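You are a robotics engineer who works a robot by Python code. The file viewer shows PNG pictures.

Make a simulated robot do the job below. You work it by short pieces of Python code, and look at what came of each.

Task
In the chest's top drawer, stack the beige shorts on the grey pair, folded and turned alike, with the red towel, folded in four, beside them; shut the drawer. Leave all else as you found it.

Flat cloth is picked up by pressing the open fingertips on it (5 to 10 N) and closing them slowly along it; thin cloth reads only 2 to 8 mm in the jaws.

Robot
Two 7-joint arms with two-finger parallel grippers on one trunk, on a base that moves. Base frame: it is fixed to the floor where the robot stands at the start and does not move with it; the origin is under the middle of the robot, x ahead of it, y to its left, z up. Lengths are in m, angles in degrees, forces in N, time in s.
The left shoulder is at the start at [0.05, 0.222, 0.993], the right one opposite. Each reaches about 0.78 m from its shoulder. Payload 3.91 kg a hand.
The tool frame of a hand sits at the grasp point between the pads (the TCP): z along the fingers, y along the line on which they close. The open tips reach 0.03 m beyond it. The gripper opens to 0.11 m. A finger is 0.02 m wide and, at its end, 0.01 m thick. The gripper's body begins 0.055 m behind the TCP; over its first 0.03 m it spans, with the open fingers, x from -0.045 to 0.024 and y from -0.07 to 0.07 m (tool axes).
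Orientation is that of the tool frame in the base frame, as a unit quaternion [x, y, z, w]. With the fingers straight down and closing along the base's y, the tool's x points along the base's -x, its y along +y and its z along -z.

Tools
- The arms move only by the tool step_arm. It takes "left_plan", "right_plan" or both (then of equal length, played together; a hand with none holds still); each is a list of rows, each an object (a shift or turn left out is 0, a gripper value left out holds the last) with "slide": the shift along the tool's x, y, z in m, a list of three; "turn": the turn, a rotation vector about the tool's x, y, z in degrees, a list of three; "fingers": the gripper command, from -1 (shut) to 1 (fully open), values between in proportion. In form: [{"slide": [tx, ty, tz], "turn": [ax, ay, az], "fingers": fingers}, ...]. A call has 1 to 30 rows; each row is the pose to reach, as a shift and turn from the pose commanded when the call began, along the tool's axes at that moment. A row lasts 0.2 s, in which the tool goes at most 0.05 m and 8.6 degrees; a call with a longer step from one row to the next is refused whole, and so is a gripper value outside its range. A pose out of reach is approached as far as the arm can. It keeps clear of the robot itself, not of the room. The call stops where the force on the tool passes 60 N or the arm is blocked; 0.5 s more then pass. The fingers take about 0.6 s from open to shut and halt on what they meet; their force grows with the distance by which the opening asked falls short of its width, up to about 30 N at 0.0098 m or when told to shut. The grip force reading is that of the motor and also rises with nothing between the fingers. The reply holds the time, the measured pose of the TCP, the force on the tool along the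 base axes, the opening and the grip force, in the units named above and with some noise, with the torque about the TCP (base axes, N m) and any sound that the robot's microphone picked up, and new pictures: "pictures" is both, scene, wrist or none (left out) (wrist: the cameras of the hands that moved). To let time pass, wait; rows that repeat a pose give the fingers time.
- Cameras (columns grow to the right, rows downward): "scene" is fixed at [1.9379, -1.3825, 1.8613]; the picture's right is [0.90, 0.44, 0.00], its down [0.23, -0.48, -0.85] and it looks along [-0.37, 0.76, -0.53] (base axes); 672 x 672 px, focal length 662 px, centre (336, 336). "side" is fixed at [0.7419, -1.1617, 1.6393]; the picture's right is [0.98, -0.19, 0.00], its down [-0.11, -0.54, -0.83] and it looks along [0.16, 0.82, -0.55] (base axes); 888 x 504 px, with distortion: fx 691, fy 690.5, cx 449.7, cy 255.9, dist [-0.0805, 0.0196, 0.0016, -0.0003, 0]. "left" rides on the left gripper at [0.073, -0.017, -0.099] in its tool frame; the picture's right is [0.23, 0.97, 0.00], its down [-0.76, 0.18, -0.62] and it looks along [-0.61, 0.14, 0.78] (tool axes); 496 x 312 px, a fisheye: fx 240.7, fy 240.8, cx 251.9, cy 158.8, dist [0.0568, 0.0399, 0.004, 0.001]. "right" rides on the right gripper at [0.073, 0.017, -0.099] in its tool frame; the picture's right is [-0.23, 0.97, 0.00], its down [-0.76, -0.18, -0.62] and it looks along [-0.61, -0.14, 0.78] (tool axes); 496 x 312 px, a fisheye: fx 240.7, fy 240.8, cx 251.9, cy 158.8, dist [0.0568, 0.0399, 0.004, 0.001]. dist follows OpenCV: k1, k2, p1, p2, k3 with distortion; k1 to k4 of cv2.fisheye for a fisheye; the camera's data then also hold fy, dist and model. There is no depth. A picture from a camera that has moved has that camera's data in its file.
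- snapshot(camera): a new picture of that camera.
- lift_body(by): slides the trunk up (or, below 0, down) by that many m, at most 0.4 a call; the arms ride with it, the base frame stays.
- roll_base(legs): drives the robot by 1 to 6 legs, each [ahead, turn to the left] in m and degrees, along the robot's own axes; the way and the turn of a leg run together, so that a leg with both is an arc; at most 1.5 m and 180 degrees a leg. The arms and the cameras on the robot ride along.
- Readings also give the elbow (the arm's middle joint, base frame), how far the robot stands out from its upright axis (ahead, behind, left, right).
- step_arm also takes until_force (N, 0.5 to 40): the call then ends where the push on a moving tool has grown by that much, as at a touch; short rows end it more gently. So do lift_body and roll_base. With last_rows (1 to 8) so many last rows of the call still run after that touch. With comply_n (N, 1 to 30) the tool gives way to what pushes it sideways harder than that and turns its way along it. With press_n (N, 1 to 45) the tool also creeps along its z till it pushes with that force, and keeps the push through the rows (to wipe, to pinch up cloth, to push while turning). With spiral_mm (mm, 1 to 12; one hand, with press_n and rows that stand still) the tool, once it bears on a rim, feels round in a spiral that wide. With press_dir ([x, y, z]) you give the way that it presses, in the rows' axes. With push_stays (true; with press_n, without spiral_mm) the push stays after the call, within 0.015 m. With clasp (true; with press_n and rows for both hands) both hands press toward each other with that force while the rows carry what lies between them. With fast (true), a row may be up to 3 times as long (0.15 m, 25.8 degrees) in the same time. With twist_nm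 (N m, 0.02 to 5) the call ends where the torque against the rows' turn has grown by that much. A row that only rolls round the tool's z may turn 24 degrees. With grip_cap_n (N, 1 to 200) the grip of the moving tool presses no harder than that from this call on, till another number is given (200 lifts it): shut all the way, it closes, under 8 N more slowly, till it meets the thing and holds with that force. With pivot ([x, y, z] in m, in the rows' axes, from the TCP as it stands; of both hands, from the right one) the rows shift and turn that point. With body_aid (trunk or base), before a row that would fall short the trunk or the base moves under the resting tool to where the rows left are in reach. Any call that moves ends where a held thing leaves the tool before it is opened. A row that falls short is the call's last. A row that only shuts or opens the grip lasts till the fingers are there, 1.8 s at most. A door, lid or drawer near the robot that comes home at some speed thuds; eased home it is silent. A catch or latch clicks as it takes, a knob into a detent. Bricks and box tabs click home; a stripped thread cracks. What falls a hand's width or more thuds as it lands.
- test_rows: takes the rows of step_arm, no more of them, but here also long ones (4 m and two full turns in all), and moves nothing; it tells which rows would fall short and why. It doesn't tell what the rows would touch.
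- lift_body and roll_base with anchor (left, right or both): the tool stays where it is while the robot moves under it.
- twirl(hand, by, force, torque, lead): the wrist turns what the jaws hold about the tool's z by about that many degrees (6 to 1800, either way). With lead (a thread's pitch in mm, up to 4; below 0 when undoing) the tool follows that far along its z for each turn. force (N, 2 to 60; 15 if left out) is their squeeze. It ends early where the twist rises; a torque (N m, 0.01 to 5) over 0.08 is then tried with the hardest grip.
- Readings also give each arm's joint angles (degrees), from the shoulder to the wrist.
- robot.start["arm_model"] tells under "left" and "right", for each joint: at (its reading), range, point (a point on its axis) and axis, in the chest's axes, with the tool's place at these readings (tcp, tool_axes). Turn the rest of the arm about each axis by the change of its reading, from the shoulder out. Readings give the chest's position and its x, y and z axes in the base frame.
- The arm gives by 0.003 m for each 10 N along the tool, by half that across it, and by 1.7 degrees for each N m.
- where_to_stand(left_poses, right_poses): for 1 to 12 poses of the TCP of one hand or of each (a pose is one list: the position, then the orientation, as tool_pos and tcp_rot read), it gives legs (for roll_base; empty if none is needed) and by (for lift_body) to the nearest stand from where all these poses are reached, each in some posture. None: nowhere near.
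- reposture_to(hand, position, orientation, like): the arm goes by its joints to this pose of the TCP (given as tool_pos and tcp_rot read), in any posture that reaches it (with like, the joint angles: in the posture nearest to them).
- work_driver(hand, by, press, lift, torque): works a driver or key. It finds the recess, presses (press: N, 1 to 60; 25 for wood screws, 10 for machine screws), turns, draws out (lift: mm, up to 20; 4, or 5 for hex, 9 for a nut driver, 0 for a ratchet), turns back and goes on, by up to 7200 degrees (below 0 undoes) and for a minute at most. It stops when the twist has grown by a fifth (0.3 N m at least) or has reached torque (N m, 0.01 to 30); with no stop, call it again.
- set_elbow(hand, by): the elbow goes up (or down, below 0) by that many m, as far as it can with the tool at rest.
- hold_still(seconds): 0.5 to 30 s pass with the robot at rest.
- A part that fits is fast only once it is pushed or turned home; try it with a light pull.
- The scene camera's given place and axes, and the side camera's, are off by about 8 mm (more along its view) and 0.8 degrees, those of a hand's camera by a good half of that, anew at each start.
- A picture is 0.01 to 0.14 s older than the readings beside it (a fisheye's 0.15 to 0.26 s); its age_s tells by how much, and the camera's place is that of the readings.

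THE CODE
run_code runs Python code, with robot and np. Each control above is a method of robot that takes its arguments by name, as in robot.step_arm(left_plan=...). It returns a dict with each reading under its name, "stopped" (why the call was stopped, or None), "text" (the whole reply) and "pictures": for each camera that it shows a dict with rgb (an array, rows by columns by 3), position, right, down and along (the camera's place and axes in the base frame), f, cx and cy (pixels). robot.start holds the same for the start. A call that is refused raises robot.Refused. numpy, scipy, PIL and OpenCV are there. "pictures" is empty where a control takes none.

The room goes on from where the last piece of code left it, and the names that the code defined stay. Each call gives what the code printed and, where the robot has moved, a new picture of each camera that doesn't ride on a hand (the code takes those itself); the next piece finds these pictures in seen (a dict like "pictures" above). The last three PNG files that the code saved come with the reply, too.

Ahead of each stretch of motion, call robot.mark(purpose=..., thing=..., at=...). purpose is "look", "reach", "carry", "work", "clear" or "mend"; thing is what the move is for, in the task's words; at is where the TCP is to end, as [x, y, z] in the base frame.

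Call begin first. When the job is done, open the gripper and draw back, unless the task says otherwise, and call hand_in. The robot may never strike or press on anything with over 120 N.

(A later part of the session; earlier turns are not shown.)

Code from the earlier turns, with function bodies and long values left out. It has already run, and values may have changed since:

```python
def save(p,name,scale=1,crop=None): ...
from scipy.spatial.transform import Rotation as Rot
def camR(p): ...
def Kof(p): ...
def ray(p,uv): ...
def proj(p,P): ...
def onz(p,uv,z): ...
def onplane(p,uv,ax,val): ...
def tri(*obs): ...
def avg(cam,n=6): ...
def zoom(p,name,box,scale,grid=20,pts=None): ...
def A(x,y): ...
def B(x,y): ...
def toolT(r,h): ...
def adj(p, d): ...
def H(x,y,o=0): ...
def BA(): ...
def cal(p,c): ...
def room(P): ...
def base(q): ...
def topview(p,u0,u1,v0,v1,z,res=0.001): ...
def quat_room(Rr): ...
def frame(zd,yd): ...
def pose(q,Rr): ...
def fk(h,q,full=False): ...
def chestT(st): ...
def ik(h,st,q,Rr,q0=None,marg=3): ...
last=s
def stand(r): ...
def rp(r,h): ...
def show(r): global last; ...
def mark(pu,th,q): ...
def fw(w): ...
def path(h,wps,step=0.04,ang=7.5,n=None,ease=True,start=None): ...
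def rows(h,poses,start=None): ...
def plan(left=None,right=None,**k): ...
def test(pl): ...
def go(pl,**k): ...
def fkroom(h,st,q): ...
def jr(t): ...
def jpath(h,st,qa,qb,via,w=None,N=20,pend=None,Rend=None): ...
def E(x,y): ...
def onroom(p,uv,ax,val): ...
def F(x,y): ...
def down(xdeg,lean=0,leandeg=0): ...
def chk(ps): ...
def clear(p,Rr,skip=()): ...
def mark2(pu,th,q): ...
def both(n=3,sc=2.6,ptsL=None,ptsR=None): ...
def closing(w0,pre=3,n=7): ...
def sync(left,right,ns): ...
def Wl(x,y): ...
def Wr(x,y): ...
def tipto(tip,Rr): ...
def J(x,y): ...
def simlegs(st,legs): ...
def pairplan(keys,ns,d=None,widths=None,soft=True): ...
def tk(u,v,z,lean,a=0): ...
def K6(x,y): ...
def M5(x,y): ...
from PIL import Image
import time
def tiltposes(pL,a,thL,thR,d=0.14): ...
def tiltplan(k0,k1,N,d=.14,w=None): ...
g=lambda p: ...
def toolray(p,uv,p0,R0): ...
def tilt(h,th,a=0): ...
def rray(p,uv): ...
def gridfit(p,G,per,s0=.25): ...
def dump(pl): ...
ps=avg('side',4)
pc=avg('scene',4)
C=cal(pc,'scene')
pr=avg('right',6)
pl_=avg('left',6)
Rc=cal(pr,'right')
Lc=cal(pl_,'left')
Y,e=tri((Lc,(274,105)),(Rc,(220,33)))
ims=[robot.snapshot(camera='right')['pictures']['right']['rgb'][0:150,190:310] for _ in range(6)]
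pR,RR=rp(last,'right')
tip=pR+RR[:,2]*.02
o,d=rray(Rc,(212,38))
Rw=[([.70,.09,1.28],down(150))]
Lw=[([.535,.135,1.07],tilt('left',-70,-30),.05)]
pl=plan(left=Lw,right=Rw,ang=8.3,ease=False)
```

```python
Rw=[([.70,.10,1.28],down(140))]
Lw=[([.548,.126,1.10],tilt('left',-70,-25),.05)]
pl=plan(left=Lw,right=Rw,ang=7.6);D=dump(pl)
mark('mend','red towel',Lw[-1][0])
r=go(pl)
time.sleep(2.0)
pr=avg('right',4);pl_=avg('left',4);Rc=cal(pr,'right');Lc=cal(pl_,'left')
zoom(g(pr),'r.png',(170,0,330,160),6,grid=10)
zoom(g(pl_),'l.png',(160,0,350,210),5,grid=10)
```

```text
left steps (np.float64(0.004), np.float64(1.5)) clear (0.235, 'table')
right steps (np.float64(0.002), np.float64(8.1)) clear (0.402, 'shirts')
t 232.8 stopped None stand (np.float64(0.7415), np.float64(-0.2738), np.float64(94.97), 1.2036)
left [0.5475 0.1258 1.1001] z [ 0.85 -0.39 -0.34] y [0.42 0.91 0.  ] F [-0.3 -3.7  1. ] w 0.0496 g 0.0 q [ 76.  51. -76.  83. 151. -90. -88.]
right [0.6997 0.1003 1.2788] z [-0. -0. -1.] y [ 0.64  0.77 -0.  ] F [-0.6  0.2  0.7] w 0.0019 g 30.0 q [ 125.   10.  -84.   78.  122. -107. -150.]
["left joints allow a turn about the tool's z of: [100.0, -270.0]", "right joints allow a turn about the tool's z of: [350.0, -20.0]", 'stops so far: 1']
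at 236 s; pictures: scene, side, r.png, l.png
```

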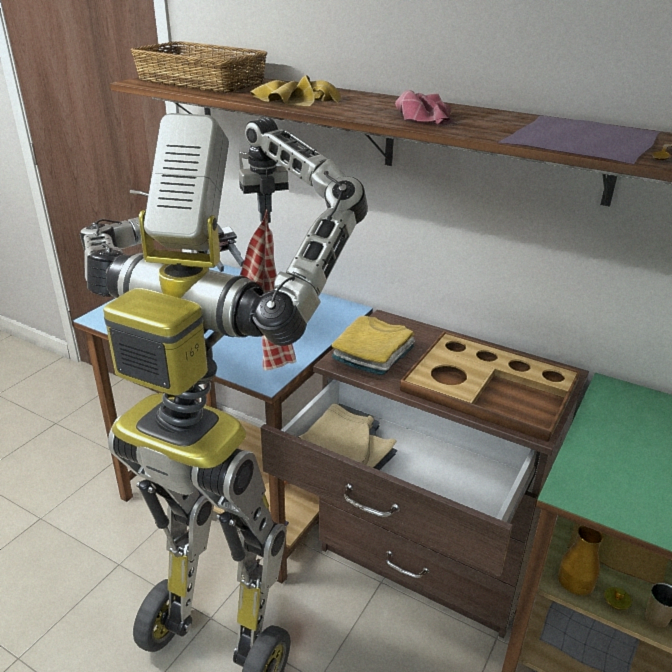

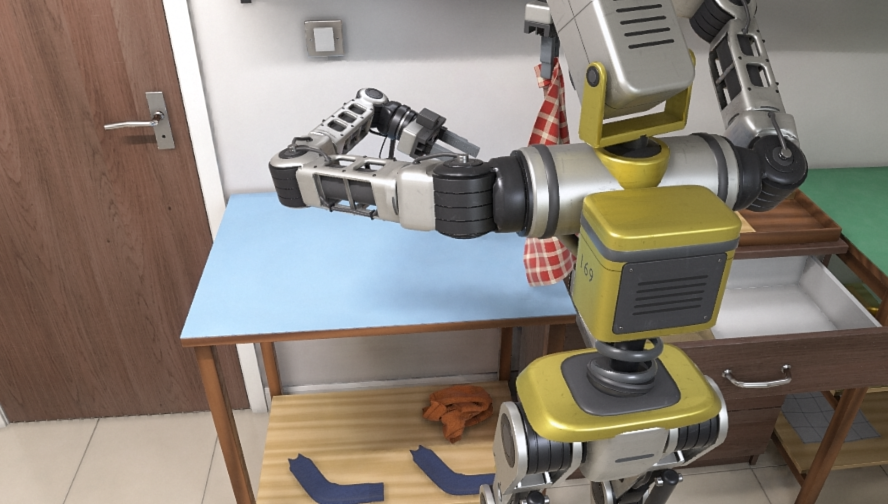

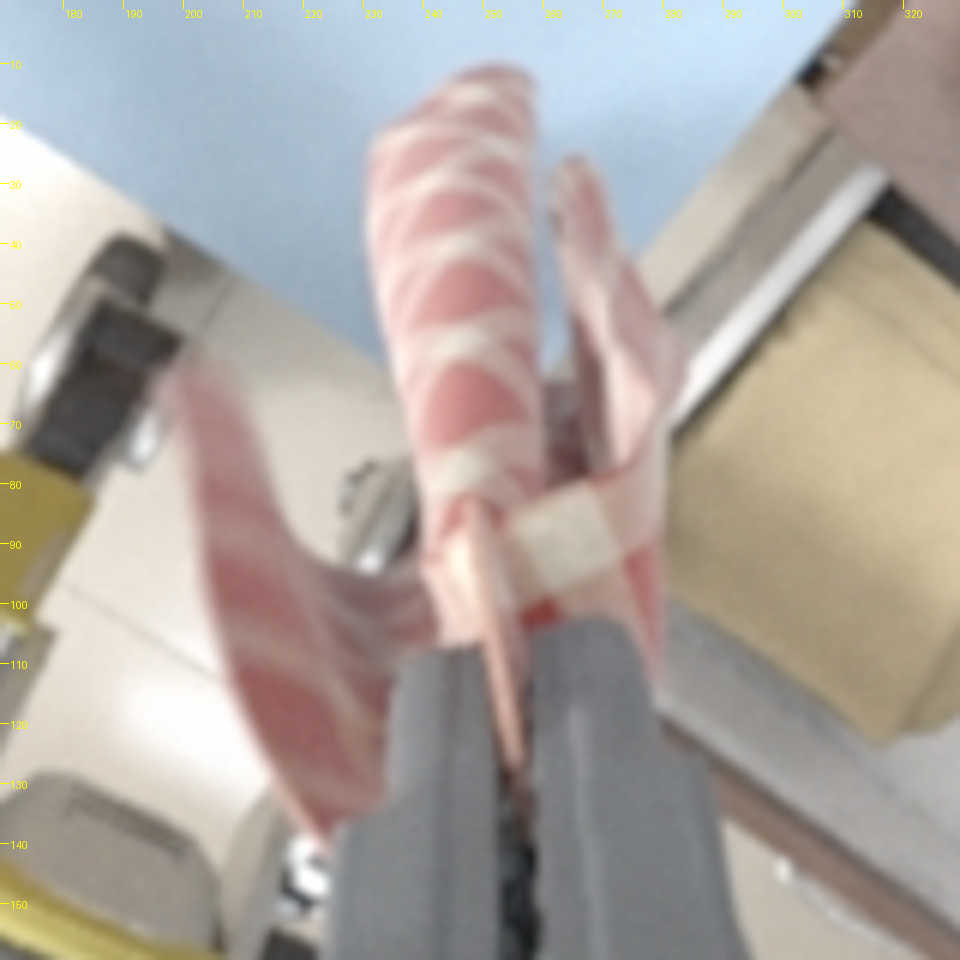

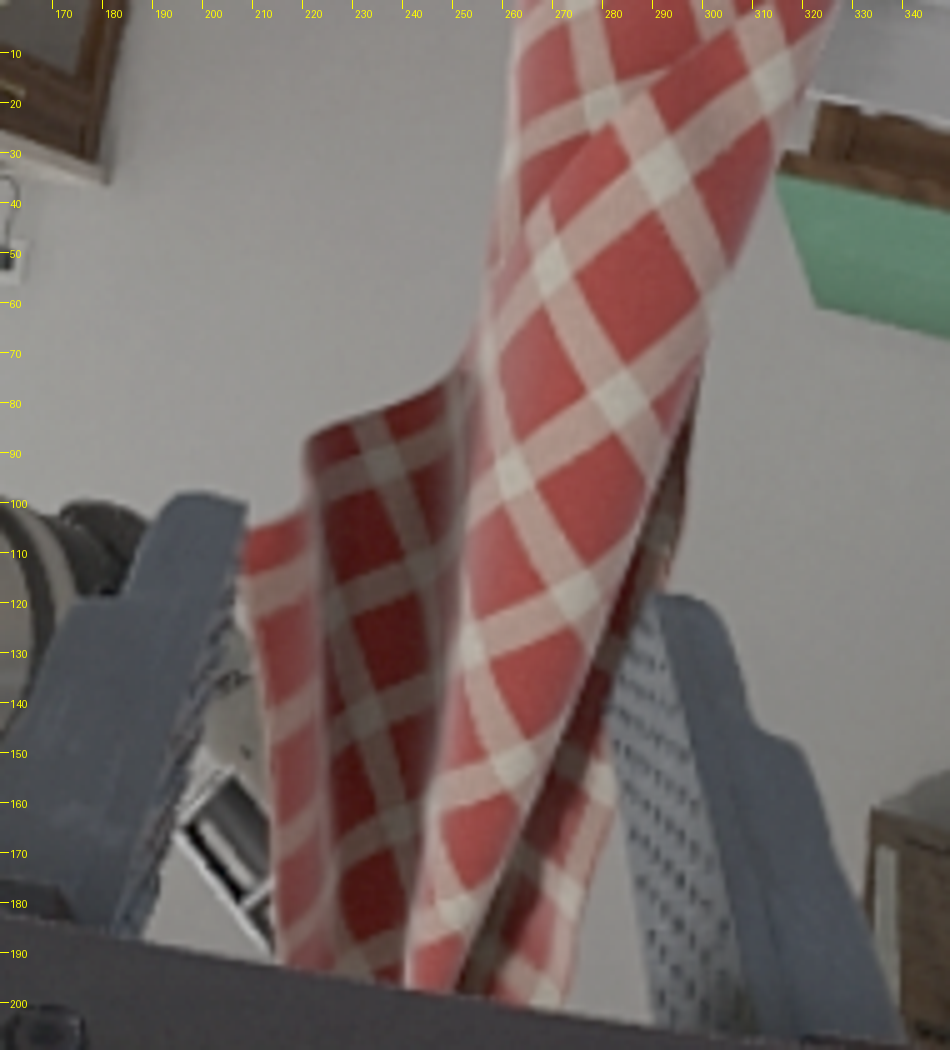

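```python
pr=avg('right',4);pl_=avg('left',4);Rc=cal(pr,'right');Lc=cal(pl_,'left');pc=avg('scene',4);C=cal(pc,'scene')
zoom(g(pr),'r.png',(170,0,330,160),5,grid=10)
zoom(g(pl_),'l.png',(160,0,350,210),5,grid=10)
zoom(pc,'c.png',(220,205,300,300),9,grid=10)
```

```text
at 237 s; pictures: r.png, l.png, c.png
```

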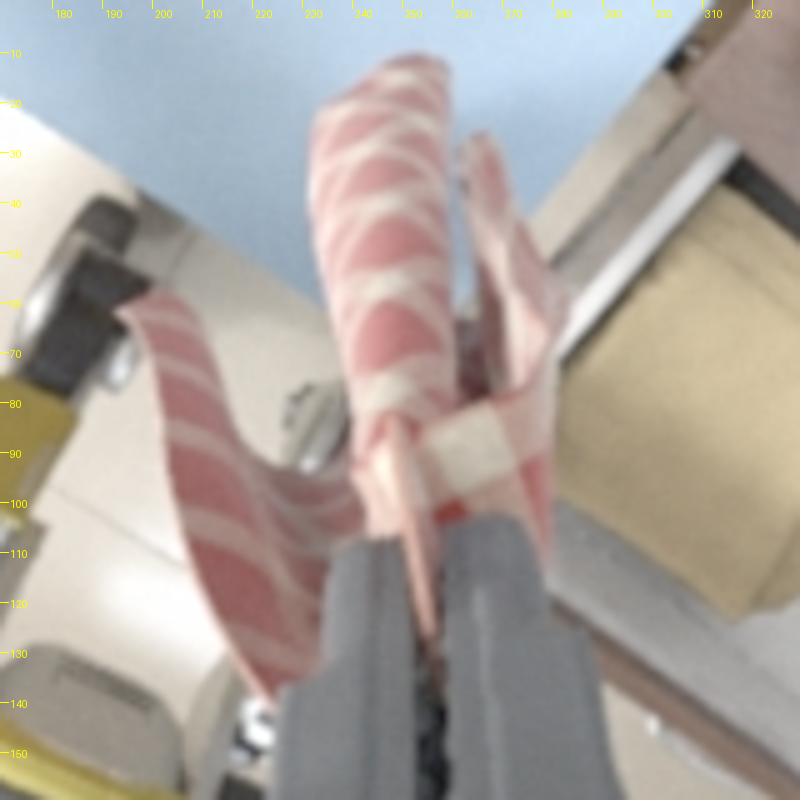

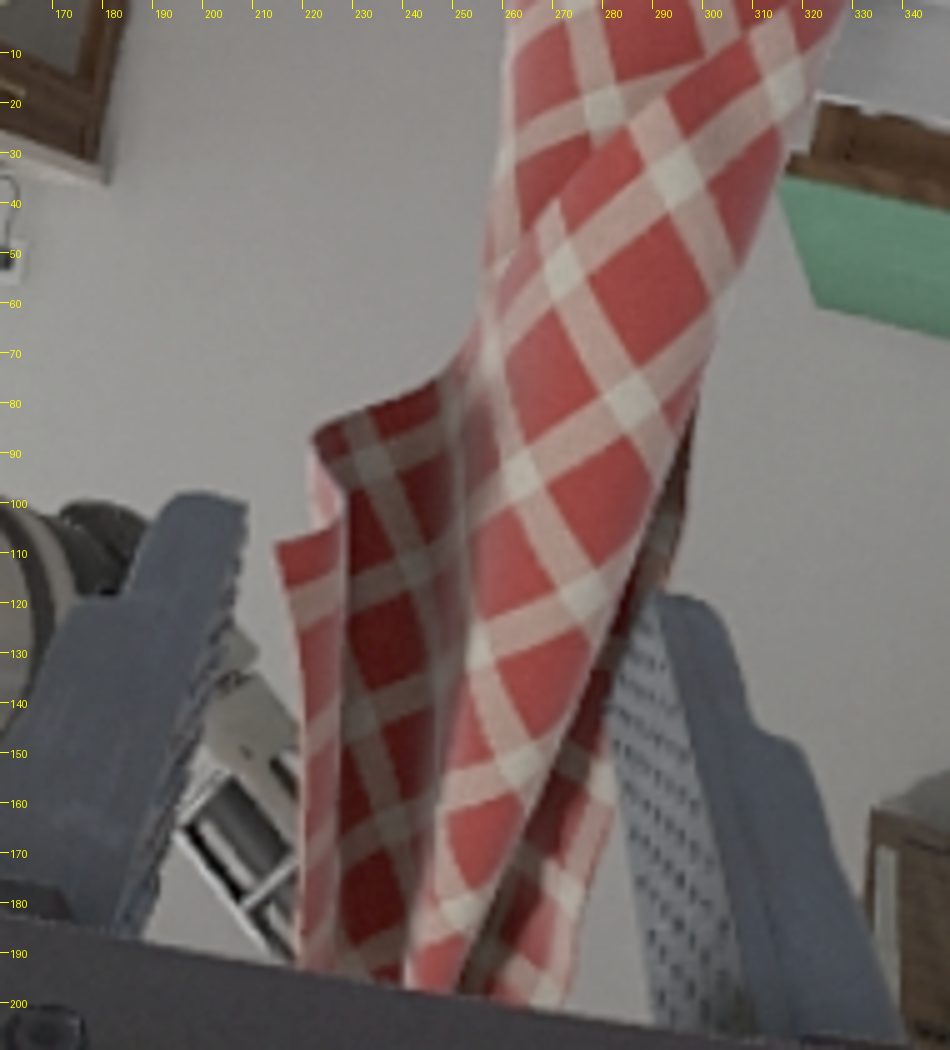

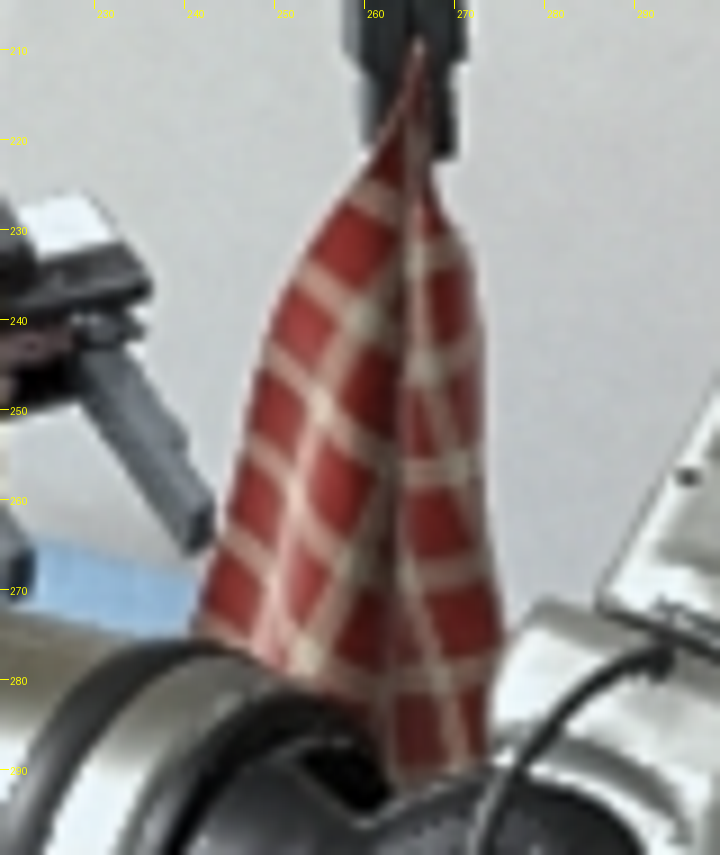

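```python
pL,RL=rp(last,'left');pR,RR=rp(last,'right')
for nm,a,b in(('B',(214.5,108),(193,61.5)),('long1',(227,104),(203,58)),('long2',(223,92),(210,68)),('short1',(216,120),(195,63)),('short2',(219,147),(199.5,71)),('short3',(218,170),(202,85))):
    Y,e=tri((Lc,a),(Rc,b));Y=room(Y);print(nm,Y.round(3),e,(RL.T@(Y-pL)).round(3),proj(C,base(Y[None]))[0].round())
```

```text
B [0.641 0.053 1.097] [0.0008, 0.0008] [-0.036 -0.027  0.109] [238. 279.]
long1 [0.649 0.062 1.091] [0.001, 0.001] [-0.032 -0.015  0.115] [243. 280.]
long2 [0.662 0.051 1.081] [0.0008, 0.0008] [-0.028 -0.02   0.134] [245. 287.]
short1 [0.644 0.057 1.109] [0.0001, 0.0001] [-0.048 -0.022  0.107] [240. 274.]
short2 [0.653 0.062 1.137] [0.0004, 0.0004] [-0.077 -0.014  0.103] [243. 264.]
short3 [0.662 0.062 1.166] [0.0007, 0.0007] [-0.107 -0.01   0.1  ] [246. 255.]
at 237 s; pictures: none, as the robot has not moved
```

```python
RLg=tilt('left',-72,-3);T=np.array([.672,.057,1.106])-RLg[:,2]*.03
Lw=[(T-RLg[:,2]*.05,RLg,.038),(T,RLg)]
pl=plan(left=Lw,step=.02);D=dump(pl)
mark('mend','red towel',T)
r=go(pl)
pr=avg('right',3);pl_=avg('left',3);Rc=cal(pr,'right');Lc=cal(pl_,'left')
zoom(g(pr),'r.png',(150,0,310,160),5,grid=10)
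zoom(g(pl_),'l.png',(160,0,350,210),5,grid=10)
```

```text
left steps (np.float64(0.02), np.float64(5.1)) clear (0.244, 'table')
t 239.4 stopped None stand (np.float64(0.7415), np.float64(-0.2738), np.float64(94.97), 1.2035)
left [0.6437 0.058  1.1153] z [ 0.95 -0.06 -0.31] y [0.06 1.   0.  ] F [-1.1 -2.6  1.6] w 0.0376 g 0.1 q [ 74.  63. -78. 122. 144. -45. -68.]
right [0.6995 0.1    1.2792] z [-0.  0. -1.] y [ 0.64  0.77 -0.  ] F [-0.1 -0.2 -0.8] w 0.0019 g 30.0 q [ 125.    9.  -84.   78.  122. -107. -150.]
["left joints allow a turn about the tool's z of: [130.0, -250.0]", 'stops so far: 1']
at 239 s; pictures: scene, side, r.png, l.png
```

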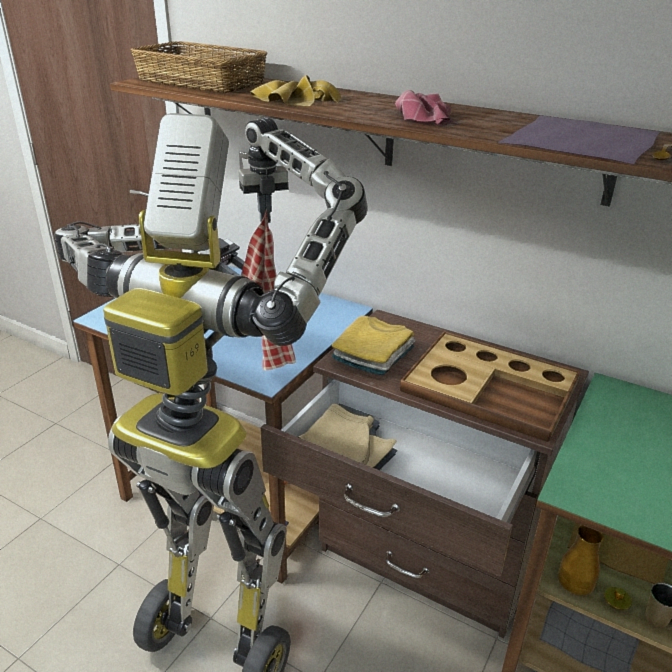

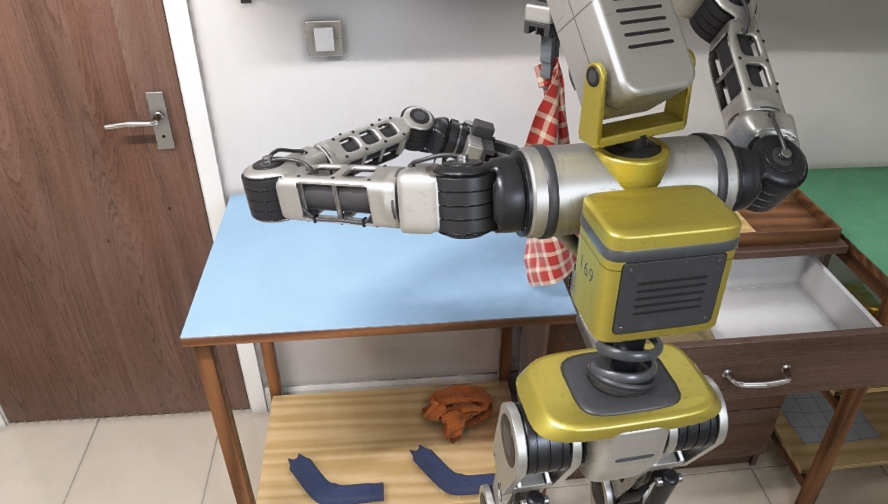

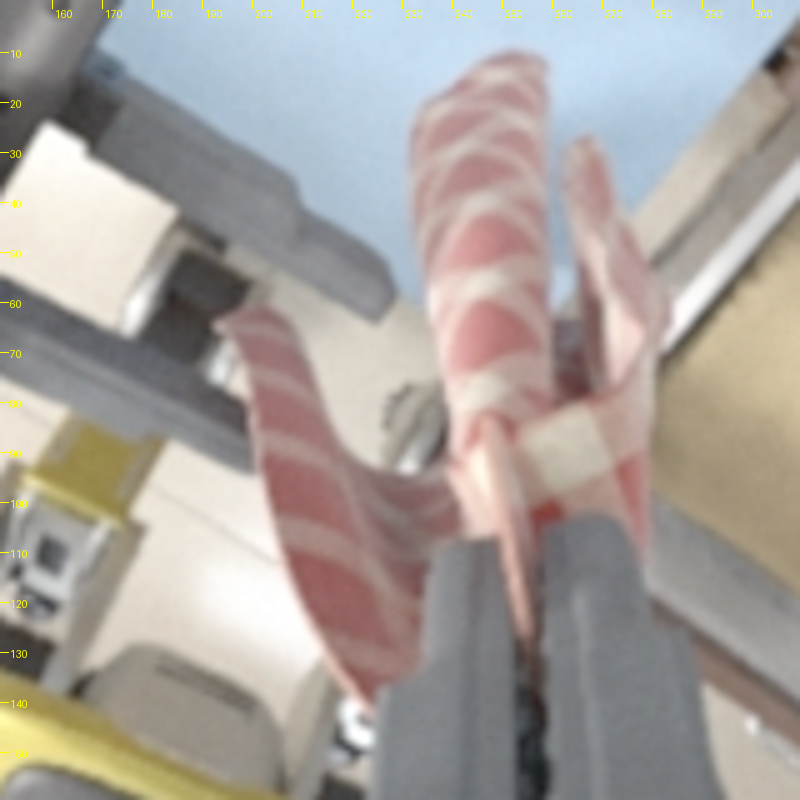

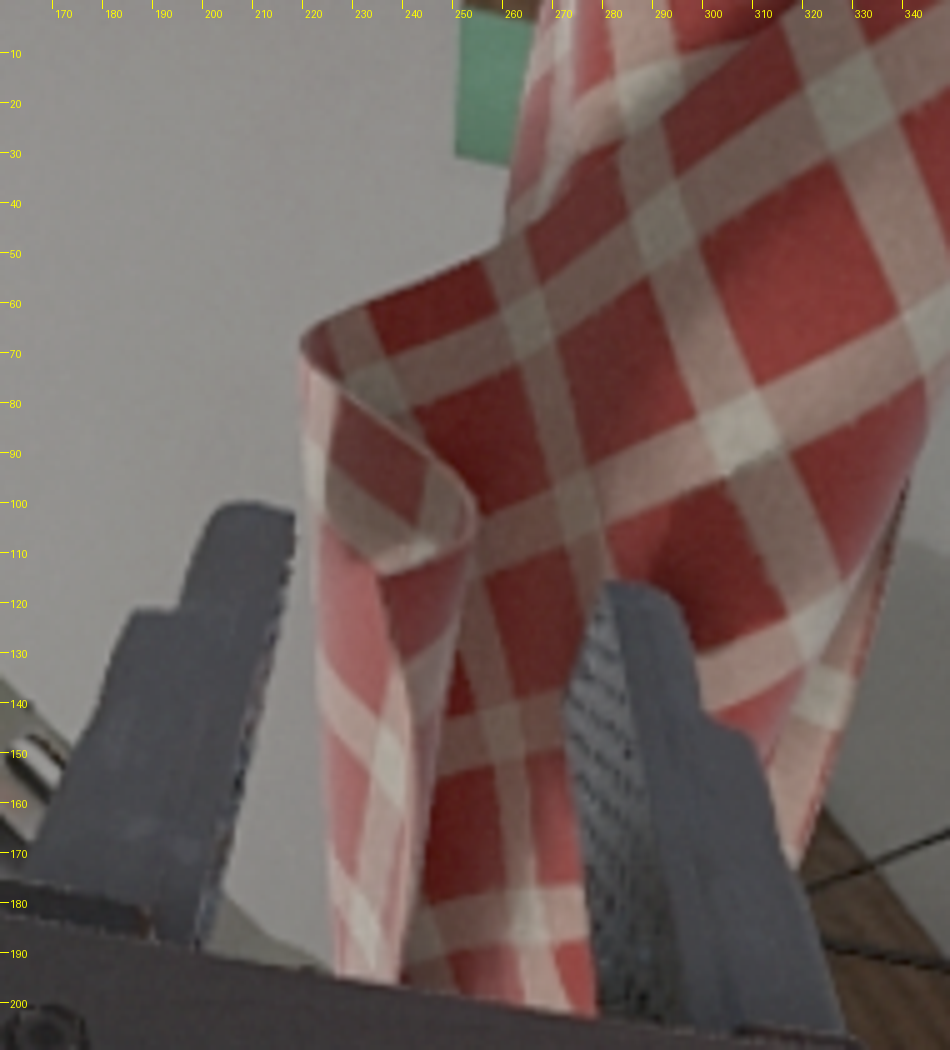

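```python
pL,RL=rp(last,'left')
Y,e=tri((Lc,(235.5,114)),(Rc,(193,64)));print((RL.T@(room(Y)-pL)).round(3),e)
mark('mend','red towel',pL)
r=go({'left_plan':[{'slide':[0,-.002,0],'fingers':-1},{'slide':[0,-.002,0]},{'slide':[0,-.002,0]}]})
pr=avg('right',3);pl_=avg('left',3);Rc=cal(pr,'right');Lc=cal(pl_,'left')
zoom(g(pr),'r.png',(150,0,310,160),4,grid=10)
zoom(g(pl_),'l.png',(160,0,350,210),4,grid=10)
```

```text
[ 0.018 -0.009  0.004] [0.0008, 0.0008]
t 240.0 stopped None stand (np.float64(0.7415), np.float64(-0.2738), np.float64(94.97), 1.2035)
left [0.6433 0.0565 1.1154] z [ 0.95 -0.06 -0.31] y [0.06 1.   0.  ] F [-0.8 -2.8  0.9] w 0.0019 g 29.5 q [ 74.  63. -78. 122. 144. -45. -68.]
right [0.6998 0.1002 1.2791] z [-0. -0. -1.] y [ 0.64  0.77 -0.  ] F [-0.1 -0.2 -0.8] w 0.0019 g 29.7 q [ 125.    9.  -84.   78.  122. -107. -150.]
["left joints allow a turn about the tool's z of: [130.0, -250.0]", 'stops so far: 1']
at 240 s; pictures: scene, side, r.png, l.png
```

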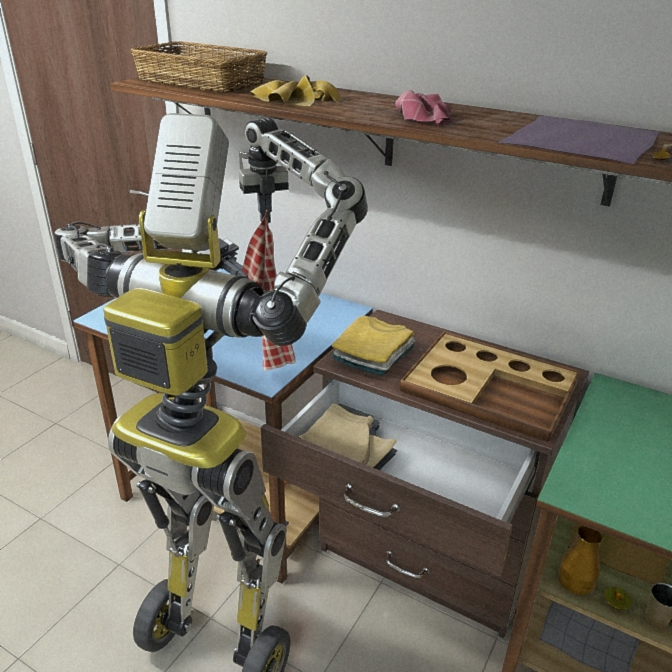

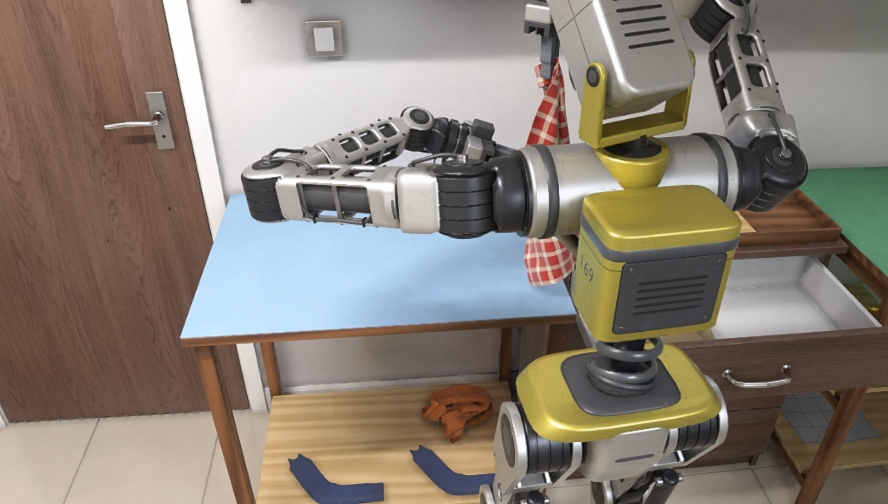

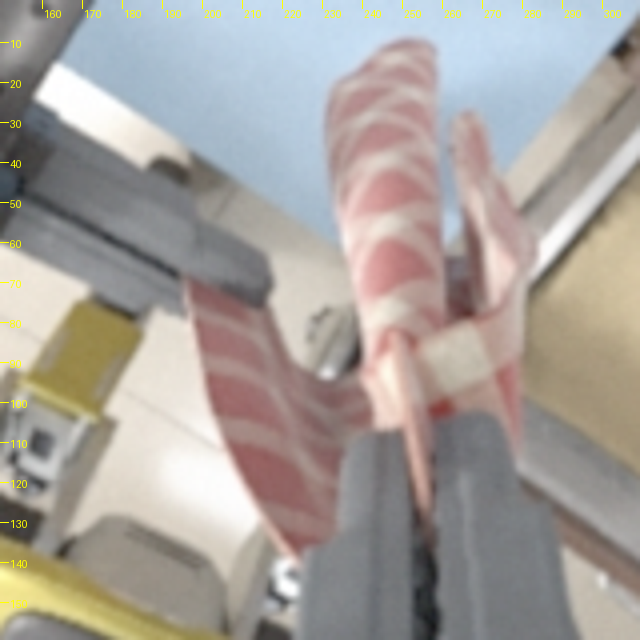

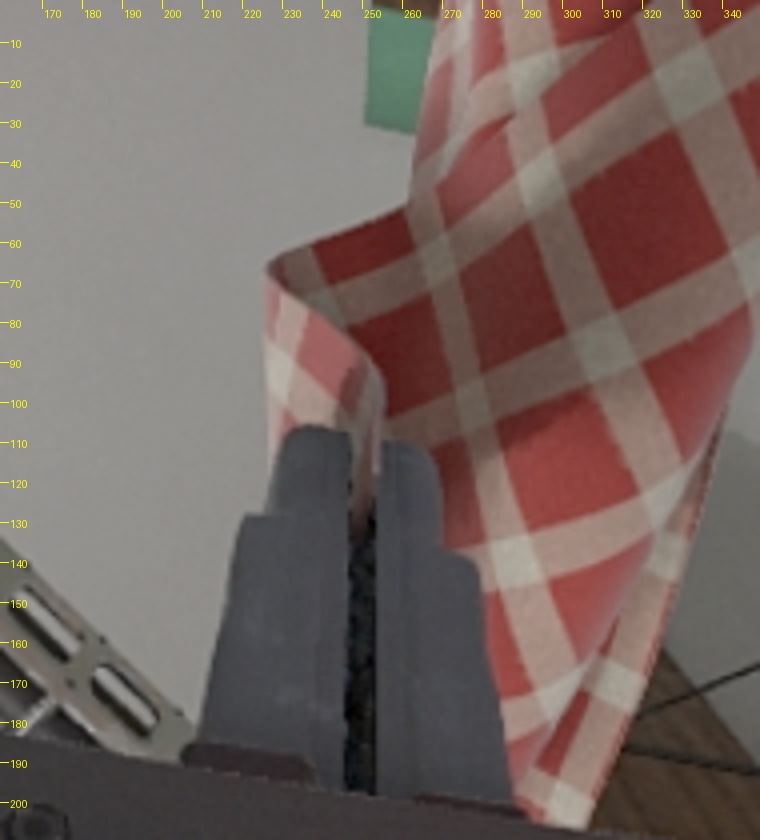

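```python
def handR(h,a,th=0,lean=0):
    """a: pair angle left->right; th: tilt in the sheet plane; lean: fingers toward a+90"""
    e=np.array([np.cos(np.radians(a)),np.sin(np.radians(a)),0])
    return Rot.from_rotvec(e*np.radians(lean)).as_matrix()@tilt(h,th,a)
def tp(h,tip,a,th=0,lean=0,w=None):
    R_=handR(h,a,th,lean);return (np.array(tip,float)-R_[:,2]*.03,R_,w)
print(handR('right',-90,0,20)[:,2].round(2),handR('right',-90,-15,0)[:,2].round(2))
K=[(tp('left',[.60,.05,1.14],0,-45),tp('right',[.71,.09,1.25],70)),
   (tp('left',[.54,.10,1.21],-10,-15),tp('right',[.73,.07,1.25],0)),
   (tp('left',[.55,.165,1.23],-45),tp('right',[.70,.01,1.23],-45))]
def foldkeys(u0,sg,l=(0,0,0,0),vR=-.021,d=.222,thR=(0,0,0,0)):
    out=[]
    for (s,h),ln,th in zip(((-.02,.41),(.205,.205),(.11,.14),(.025,.005)),l,thR):
        out.append((tp('left',[u0+sg*s,vR+d,.8+h],-90,0,ln),tp('right',[u0+sg*s,vR,.8+h],-90,th,ln)))
    return out
def tryk(KK):
    for h,i in(('left',0),('right',1)):
        q=last[h+'_joint angles']
        for k in KK:
            q,e1,e2=ik(h,stand(last),k[i][0],k[i][1],q0=q);print('  ',h,k[i][0].round(2),q.round(),round(e1,1),round(e2,1))
    return test({'left_plan':rows('left',[k[0] for k in KK]),'right_plan':rows('right',[k[1] for k in KK])})
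t=tryk(K+foldkeys(.66,-1,(0,-10,-15,-25)))
t=tryk(K+foldkeys(.48,1,(0,0,0,10)))
```

```text
[ 0.34  0.   -0.94] [ 0.   -0.26 -0.97]
   left [0.58 0.05 1.16] [ 95.  68. -76. 123. 130. -69. -40.] 0.0 0.0
   left [0.53 0.1  1.24] [ 114.   47.  -80.   97.  123. -104.  -45.] 0.0 0.0
   left [0.55 0.16 1.26] [ 119.   30.  -87.   79.  113. -112.  -86.] 0.0 0.0
   left [0.68 0.2  1.24] [ 115.    7.  -85.   61.  108. -109. -127.] 0.0 0.0
   left [0.46 0.2  1.03] [  99.   41. -100.   89.   90.  -93. -138.] 0.0 0.0
   left [0.56 0.2  0.97] [  92.   25. -103.   86.   85.  -91. -124.] 0.0 0.0
   left [0.65 0.2  0.83] [  76.   -2. -112.   58.   76.  -87. -119.] 0.0 0.0
   right [0.71 0.09 1.28] [136.  12. -98.  82. 134. -98. -84.] 0.0 0.0
   right [0.73 0.07 1.28] [ 151.   12. -114.   89.  149.  -89.  -23.] 0.0 0.0
   right [0.7  0.01 1.26] [ 162.    6. -119.   97.  161.  -80.   23.] 0.0 0.0
   right [ 0.68 -0.02  1.24] [ 162.    4. -114.  101.  161.  -75.   75.] 0.0 0.0
   right [ 0.46 -0.02  1.03] [ 93. -20. -90.  82.  90. -73. 108.] 19.7 6.9
   right [ 0.56 -0.02  0.97] [ 89.  -8. -99. 102.  81. -68. 117.] 0.0 0.0
   right [ 0.65 -0.02  0.83] [  70.   13. -114.  113.   47.  -51.  120.] 0.0 0.0
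7 rows: right hand would fall short: row 3, 4, 5, 6, 7 (row 3: joint 6, 7 at its end (1 is at the shoulder); short by 0.028 m and 132.0 degrees; another posture of the arm reaches the last pose; with body_aid the robot looks for a place from which the rows are in reach)
   left [0.58 0.05 1.16] [ 95.  68. -76. 123. 130. -69. -40.] 0.0 0.0
   left [0.53 0.1  1.24] [ 114.   47.  -80.   97.  123. -104.  -45.] 0.0 0.0
   left [0.55 0.16 1.26] [ 119.   30.  -87.   79.  113. -112.  -86.] 0.0 0.0
   left [0.46 0.2  1.24] [ 117.   37.  -90.   70.  106. -112. -148.] 0.0 0.0
   left [0.68 0.2  1.04] [  97.   13.  -95.   80.   97.  -87. -119.] 0.0 0.0
   left [0.59 0.2  0.97] [  91.   28. -100.   87.   92.  -81. -126.] 0.0 0.0
   left [0.5  0.2  0.83] [  75.   39. -101.   77.   91.  -62. -148.] 0.0 0.0
   right [0.71 0.09 1.28] [136.  12. -98.  82. 134. -98. -84.] 0.0 0.0
   right [0.73 0.07 1.28] [ 151.   12. -114.   89.  149.  -89.  -23.] 0.0 0.0
   right [0.7  0.01 1.26] [ 162.    6. -119.   97.  161.  -80.   23.] 0.0 0.0
   right [ 0.46 -0.02  1.24] [135. -20. -90.  67. 134. -80.  93.] 33.8 12.3
   right [ 0.68 -0.02  1.04] [ 124.    2. -110.  119.  114.  -60.  109.] 0.0 0.0
   right [ 0.59 -0.02  0.97] [ 114.  -18. -114.   98.  112.  -58.  109.] 0.0 0.0
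   right [ 0.5  -0.02  0.83] [ 51. -20. -90.  71.  52. -90.  96.] 29.4 10.8
7 rows: right hand would fall short: row 3, 4, 5, 6, 7 (row 3: joint 6, 7 at its end (1 is at the shoulder); short by 0.028 m and 132.0 degrees; no clear posture reaches the last pose from here; it does with the tool turned by [-19.0, 23.0, -4.0] degrees about the base axes; with body_aid the robot looks for a place from which the rows are in reach)
at 240 s; pictures: scene, side
```

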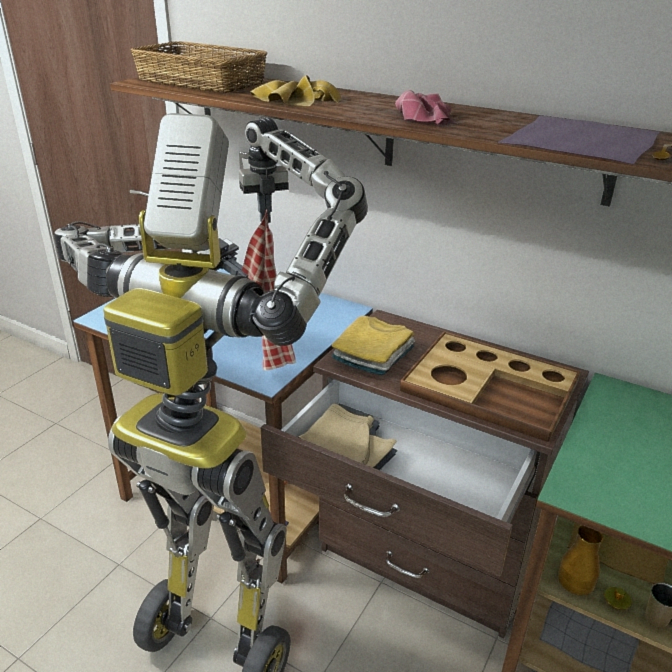

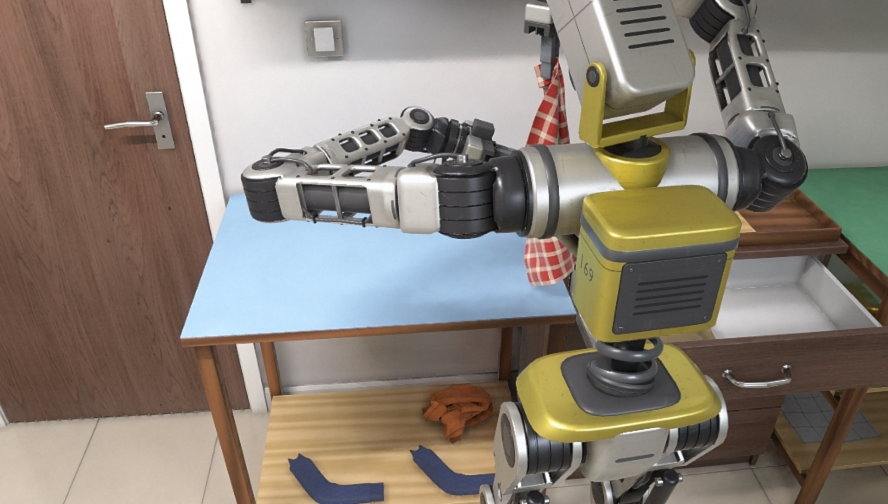

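```python
K=[(tp('left',[.605,.055,1.135],-3,-50),tp('right',[.715,.085,1.25],70)),
   (tp('left',[.555,.10,1.20],-18,-25),tp('right',[.745,.06,1.25],8)),
   (tp('left',[.565,.15,1.245],-30,-8),tp('right',[.755,.04,1.25],-30,0,-5))]
pl=sync([k[0] for k in K],[k[1] for k in K],[9,8,5]);D=dump(pl)
print([round(float(np.linalg.norm(a[0]+a[1][:,2]*.03-b[0]-b[1][:,2]*.03)),3) for a,b in zip(D['left'],D['right'])])
t=robot.test_rows(**pl);print(t['text'])
if 'every row' in t['text']:
    mark('mend','red towel',K[-1][1][0]);r=go(pl)
    time.sleep(1.5)
    ps=avg('side',3);pc=avg('scene',3)
    zoom(ps,'s.png',(420,20,620,310),3.5);zoom(pc,'c.png',(205,170,365,390),4.5)
    L,R=both()
```

```text
left steps (np.float64(0.016), np.float64(4.2)) clear (0.254, 'table')
right steps (np.float64(0.005), np.float64(7.8)) clear (0.412, 'shirts')
[0.153, 0.154, 0.155, 0.155, 0.156, 0.157, 0.158, 0.16, 0.162, 0.165, 0.168, 0.172, 0.177, 0.183, 0.19, 0.196, 0.2, 0.205, 0.208, 0.212, 0.216, 0.22]
every row is in reach
t 244.9 stopped None stand (np.float64(0.7415), np.float64(-0.2739), np.float64(94.97), 1.2041)
left [0.5638 0.1498 1.2757] z [ 0.12 -0.07 -0.99] y [ 0.5   0.87 -0.  ] F [ 7.1 -6.6  0.9] w 0.0019 g 30.0 q [ 123.   30.  -91.   76.  123. -109.  -71.]
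right [0.7542 0.0428 1.28  ] z [-0.05 -0.07 -1.  ] y [-0.5  -0.86  0.09] F [-7.6  4.4  0.9] w 0.0019 g 30.2 q [ 146.   22. -106.   96.  146.  -92.   14.]
["left joints allow a turn about the tool's z of: [100.0, -270.0]", "right joints allow a turn about the tool's z of: [170.0, -200.0]", 'stops so far: 1']
at 248 s; pictures: scene, side, s.png, c.png, a.png
```

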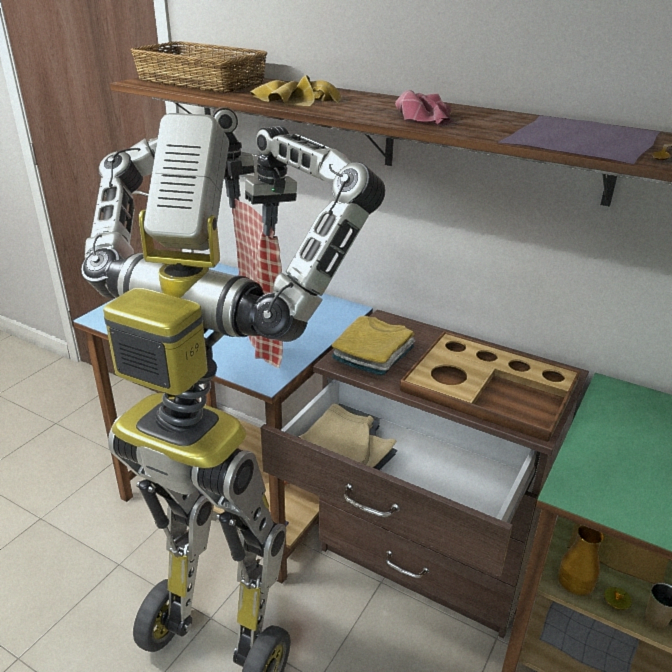

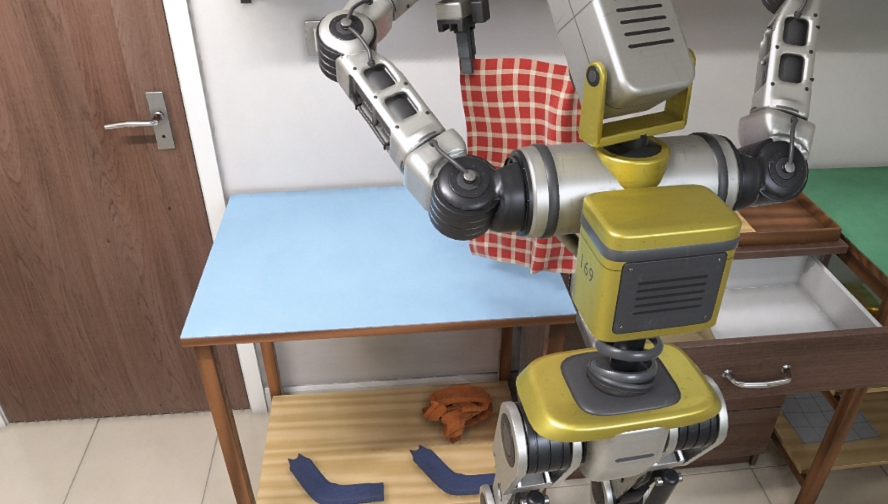

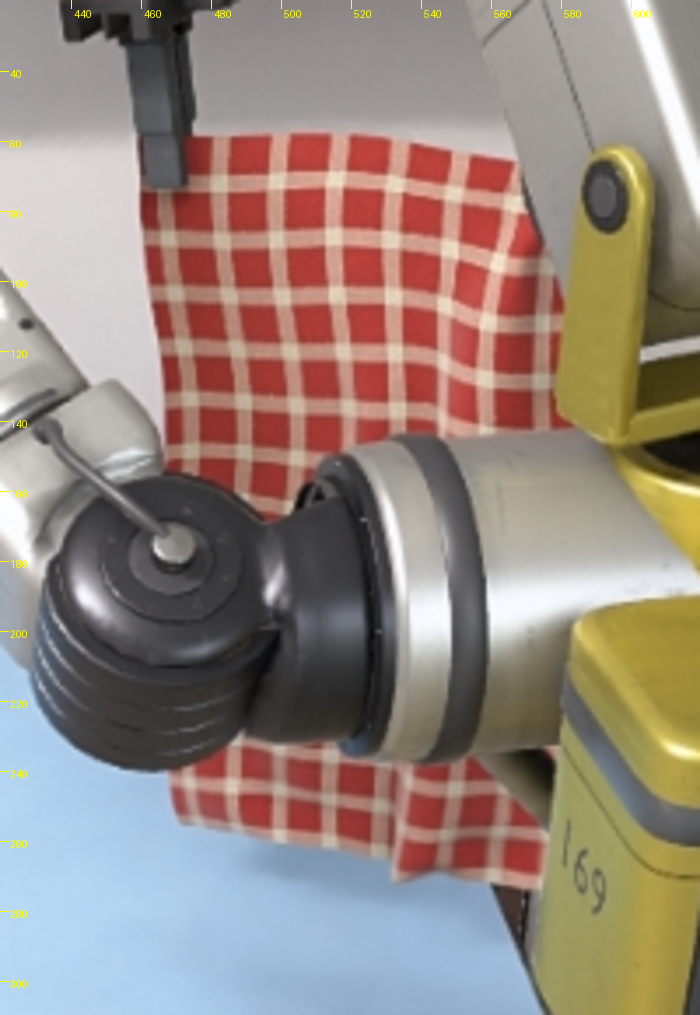

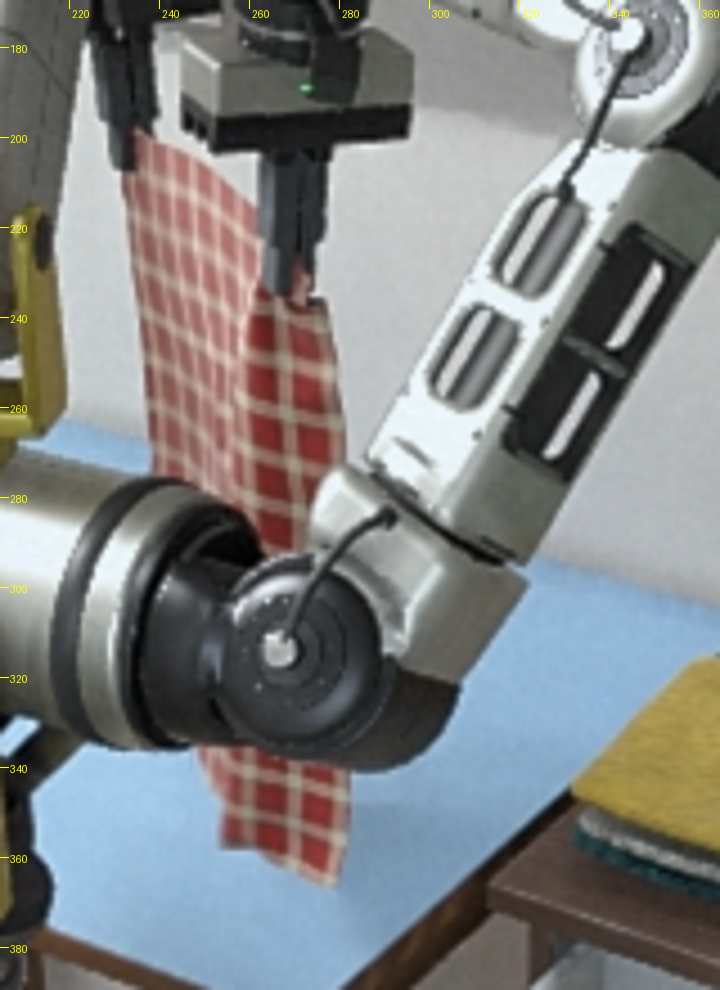

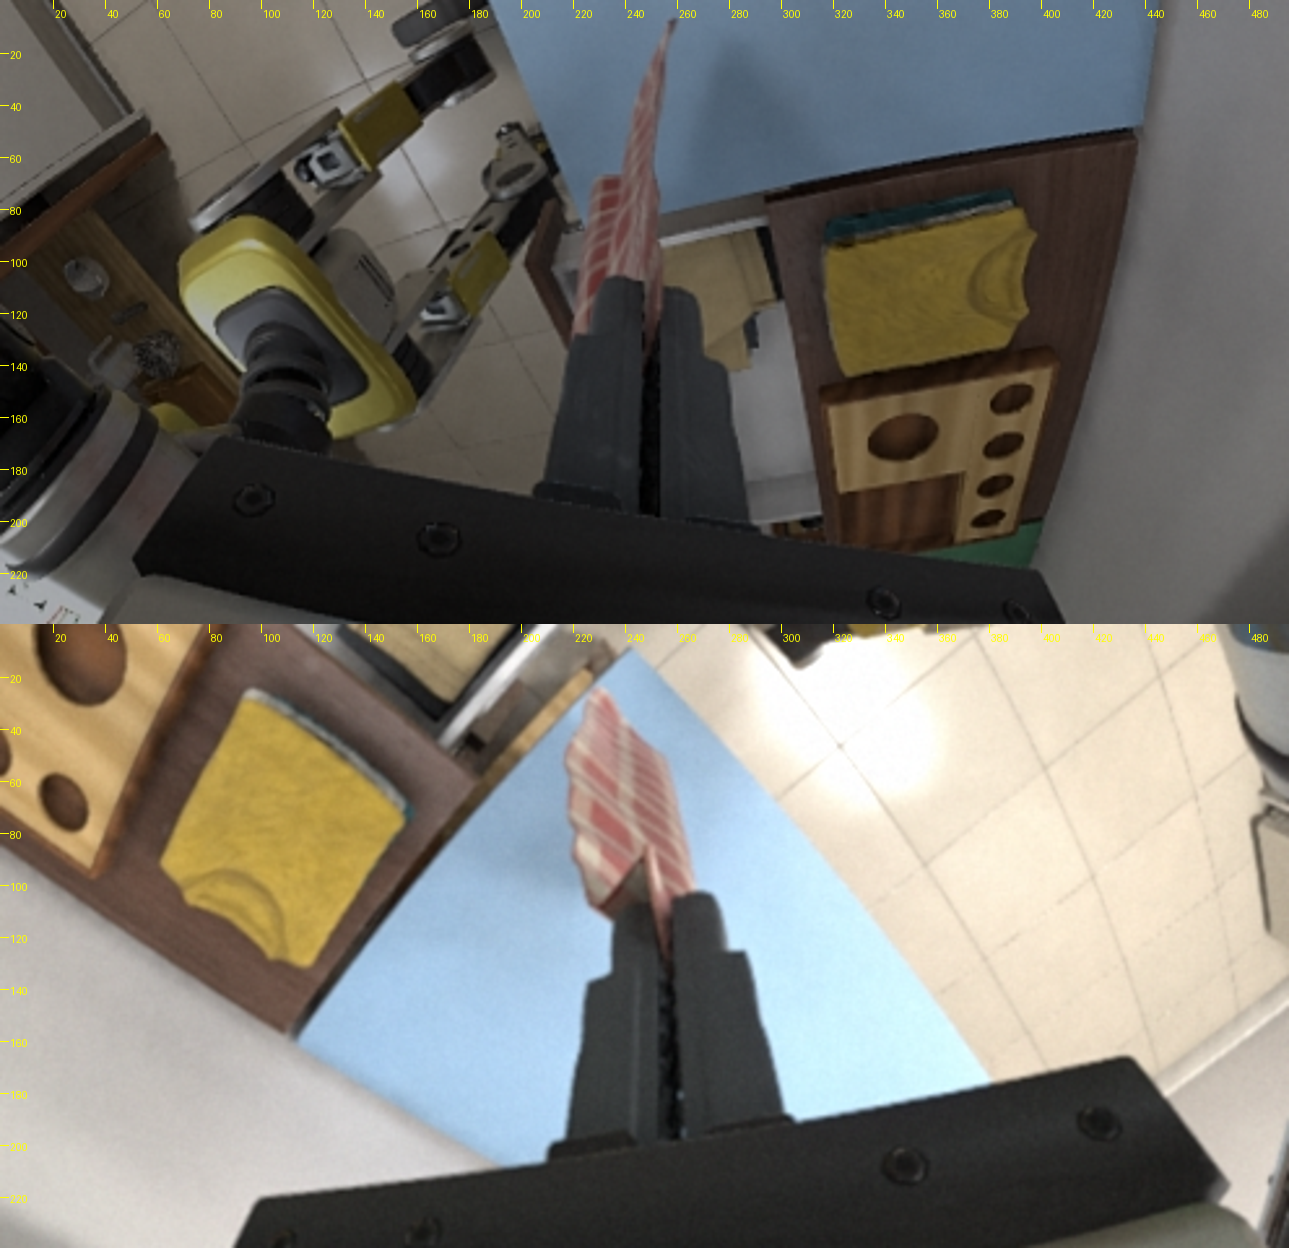

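```python
def pk(u,h,vc=.095,d=.216,lL=0,lR=-25,thR=-18,thL=0,a=-90):
    e=np.array([np.cos(np.radians(a)),np.sin(np.radians(a)),0]);c=np.array([u,vc,.8+h])
    return (tp('left',c-e*d/2,a,thL,lL),tp('right',c+e*d/2,a,thR,lR))
K1=[pk(.69,.44,.095,.211,0,-14,-8,-3,-60),pk(.725,.425,.095,.214,0,-22,-16)]
K2=[pk(.68,.378,lR=-25),pk(.58,.285,lL=-5,lR=-30),pk(.505,.205,lL=-10,lR=-35)]
K3=[pk(.56,.17,lL=-15,lR=-35),pk(.64,.10,lL=-22,lR=-35),pk(.685,.01,lL=-30,lR=-35)]
t=tryk(K1+K2+K3)
```

```text
left [0.64 0.19 1.27] [ 121.   14.  -90.   62.  117. -110. -101.] 0.0 0.0
   left [0.72 0.2  1.26] [ 119.   -2.  -88.   50.  113. -108. -129.] 0.0 0.0
   left [0.68 0.2  1.21] [ 114.    9.  -90.   66.  111. -103. -126.] 0.0 0.0
   left [0.58 0.2  1.11] [ 108.   25.  -97.   83.  103.  -96. -128.] 0.0 0.0
   left [0.51 0.2  1.03] [ 102.   34. -104.   89.   94.  -90. -132.] 0.0 0.0
   left [0.57 0.2  1.  ] [  99.   23. -106.   85.   91.  -90. -124.] 0.0 0.0
   left [0.65 0.2  0.93] [  90.    3. -111.   70.   87.  -90. -117.] 0.0 0.0
   left [0.7  0.2  0.84] [  75.  -17. -118.   40.   82.  -89. -122.] 0.0 0.0
   right [0.75 0.01 1.27] [ 150.   22. -112.  101.  160.  -85.   39.] 0.0 0.0
   right [ 0.74 -0.    1.25] [ 147.   30. -110.  110.  161.  -71.   67.] 0.0 0.0
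   right [ 0.69 -0.    1.2 ] [ 140.   24. -111.  112.  159.  -59.   66.] 0.0 0.0
   right [ 0.59 -0.    1.11] [ 128.    6. -114.  106.  154.  -39.   65.] 0.0 0.0
   right [ 0.52 -0.    1.03] [ 115.   -8. -118.   95.  151.  -27.   62.] 0.0 0.0
   right [ 0.58 -0.    0.99] [ 113.   -1. -124.  106.  147.  -21.   59.] 0.0 0.0
   right [ 0.66 -0.    0.92] [ 106.    9. -134.  114.  140.  -12.   51.] 0.0 0.0
   right [ 0.7  -0.    0.83] [  92.   14. -141.  108.  133.   -9.   42.] 0.0 0.0
8 rows: every row is in reach
at 248 s; pictures: scene, side
```

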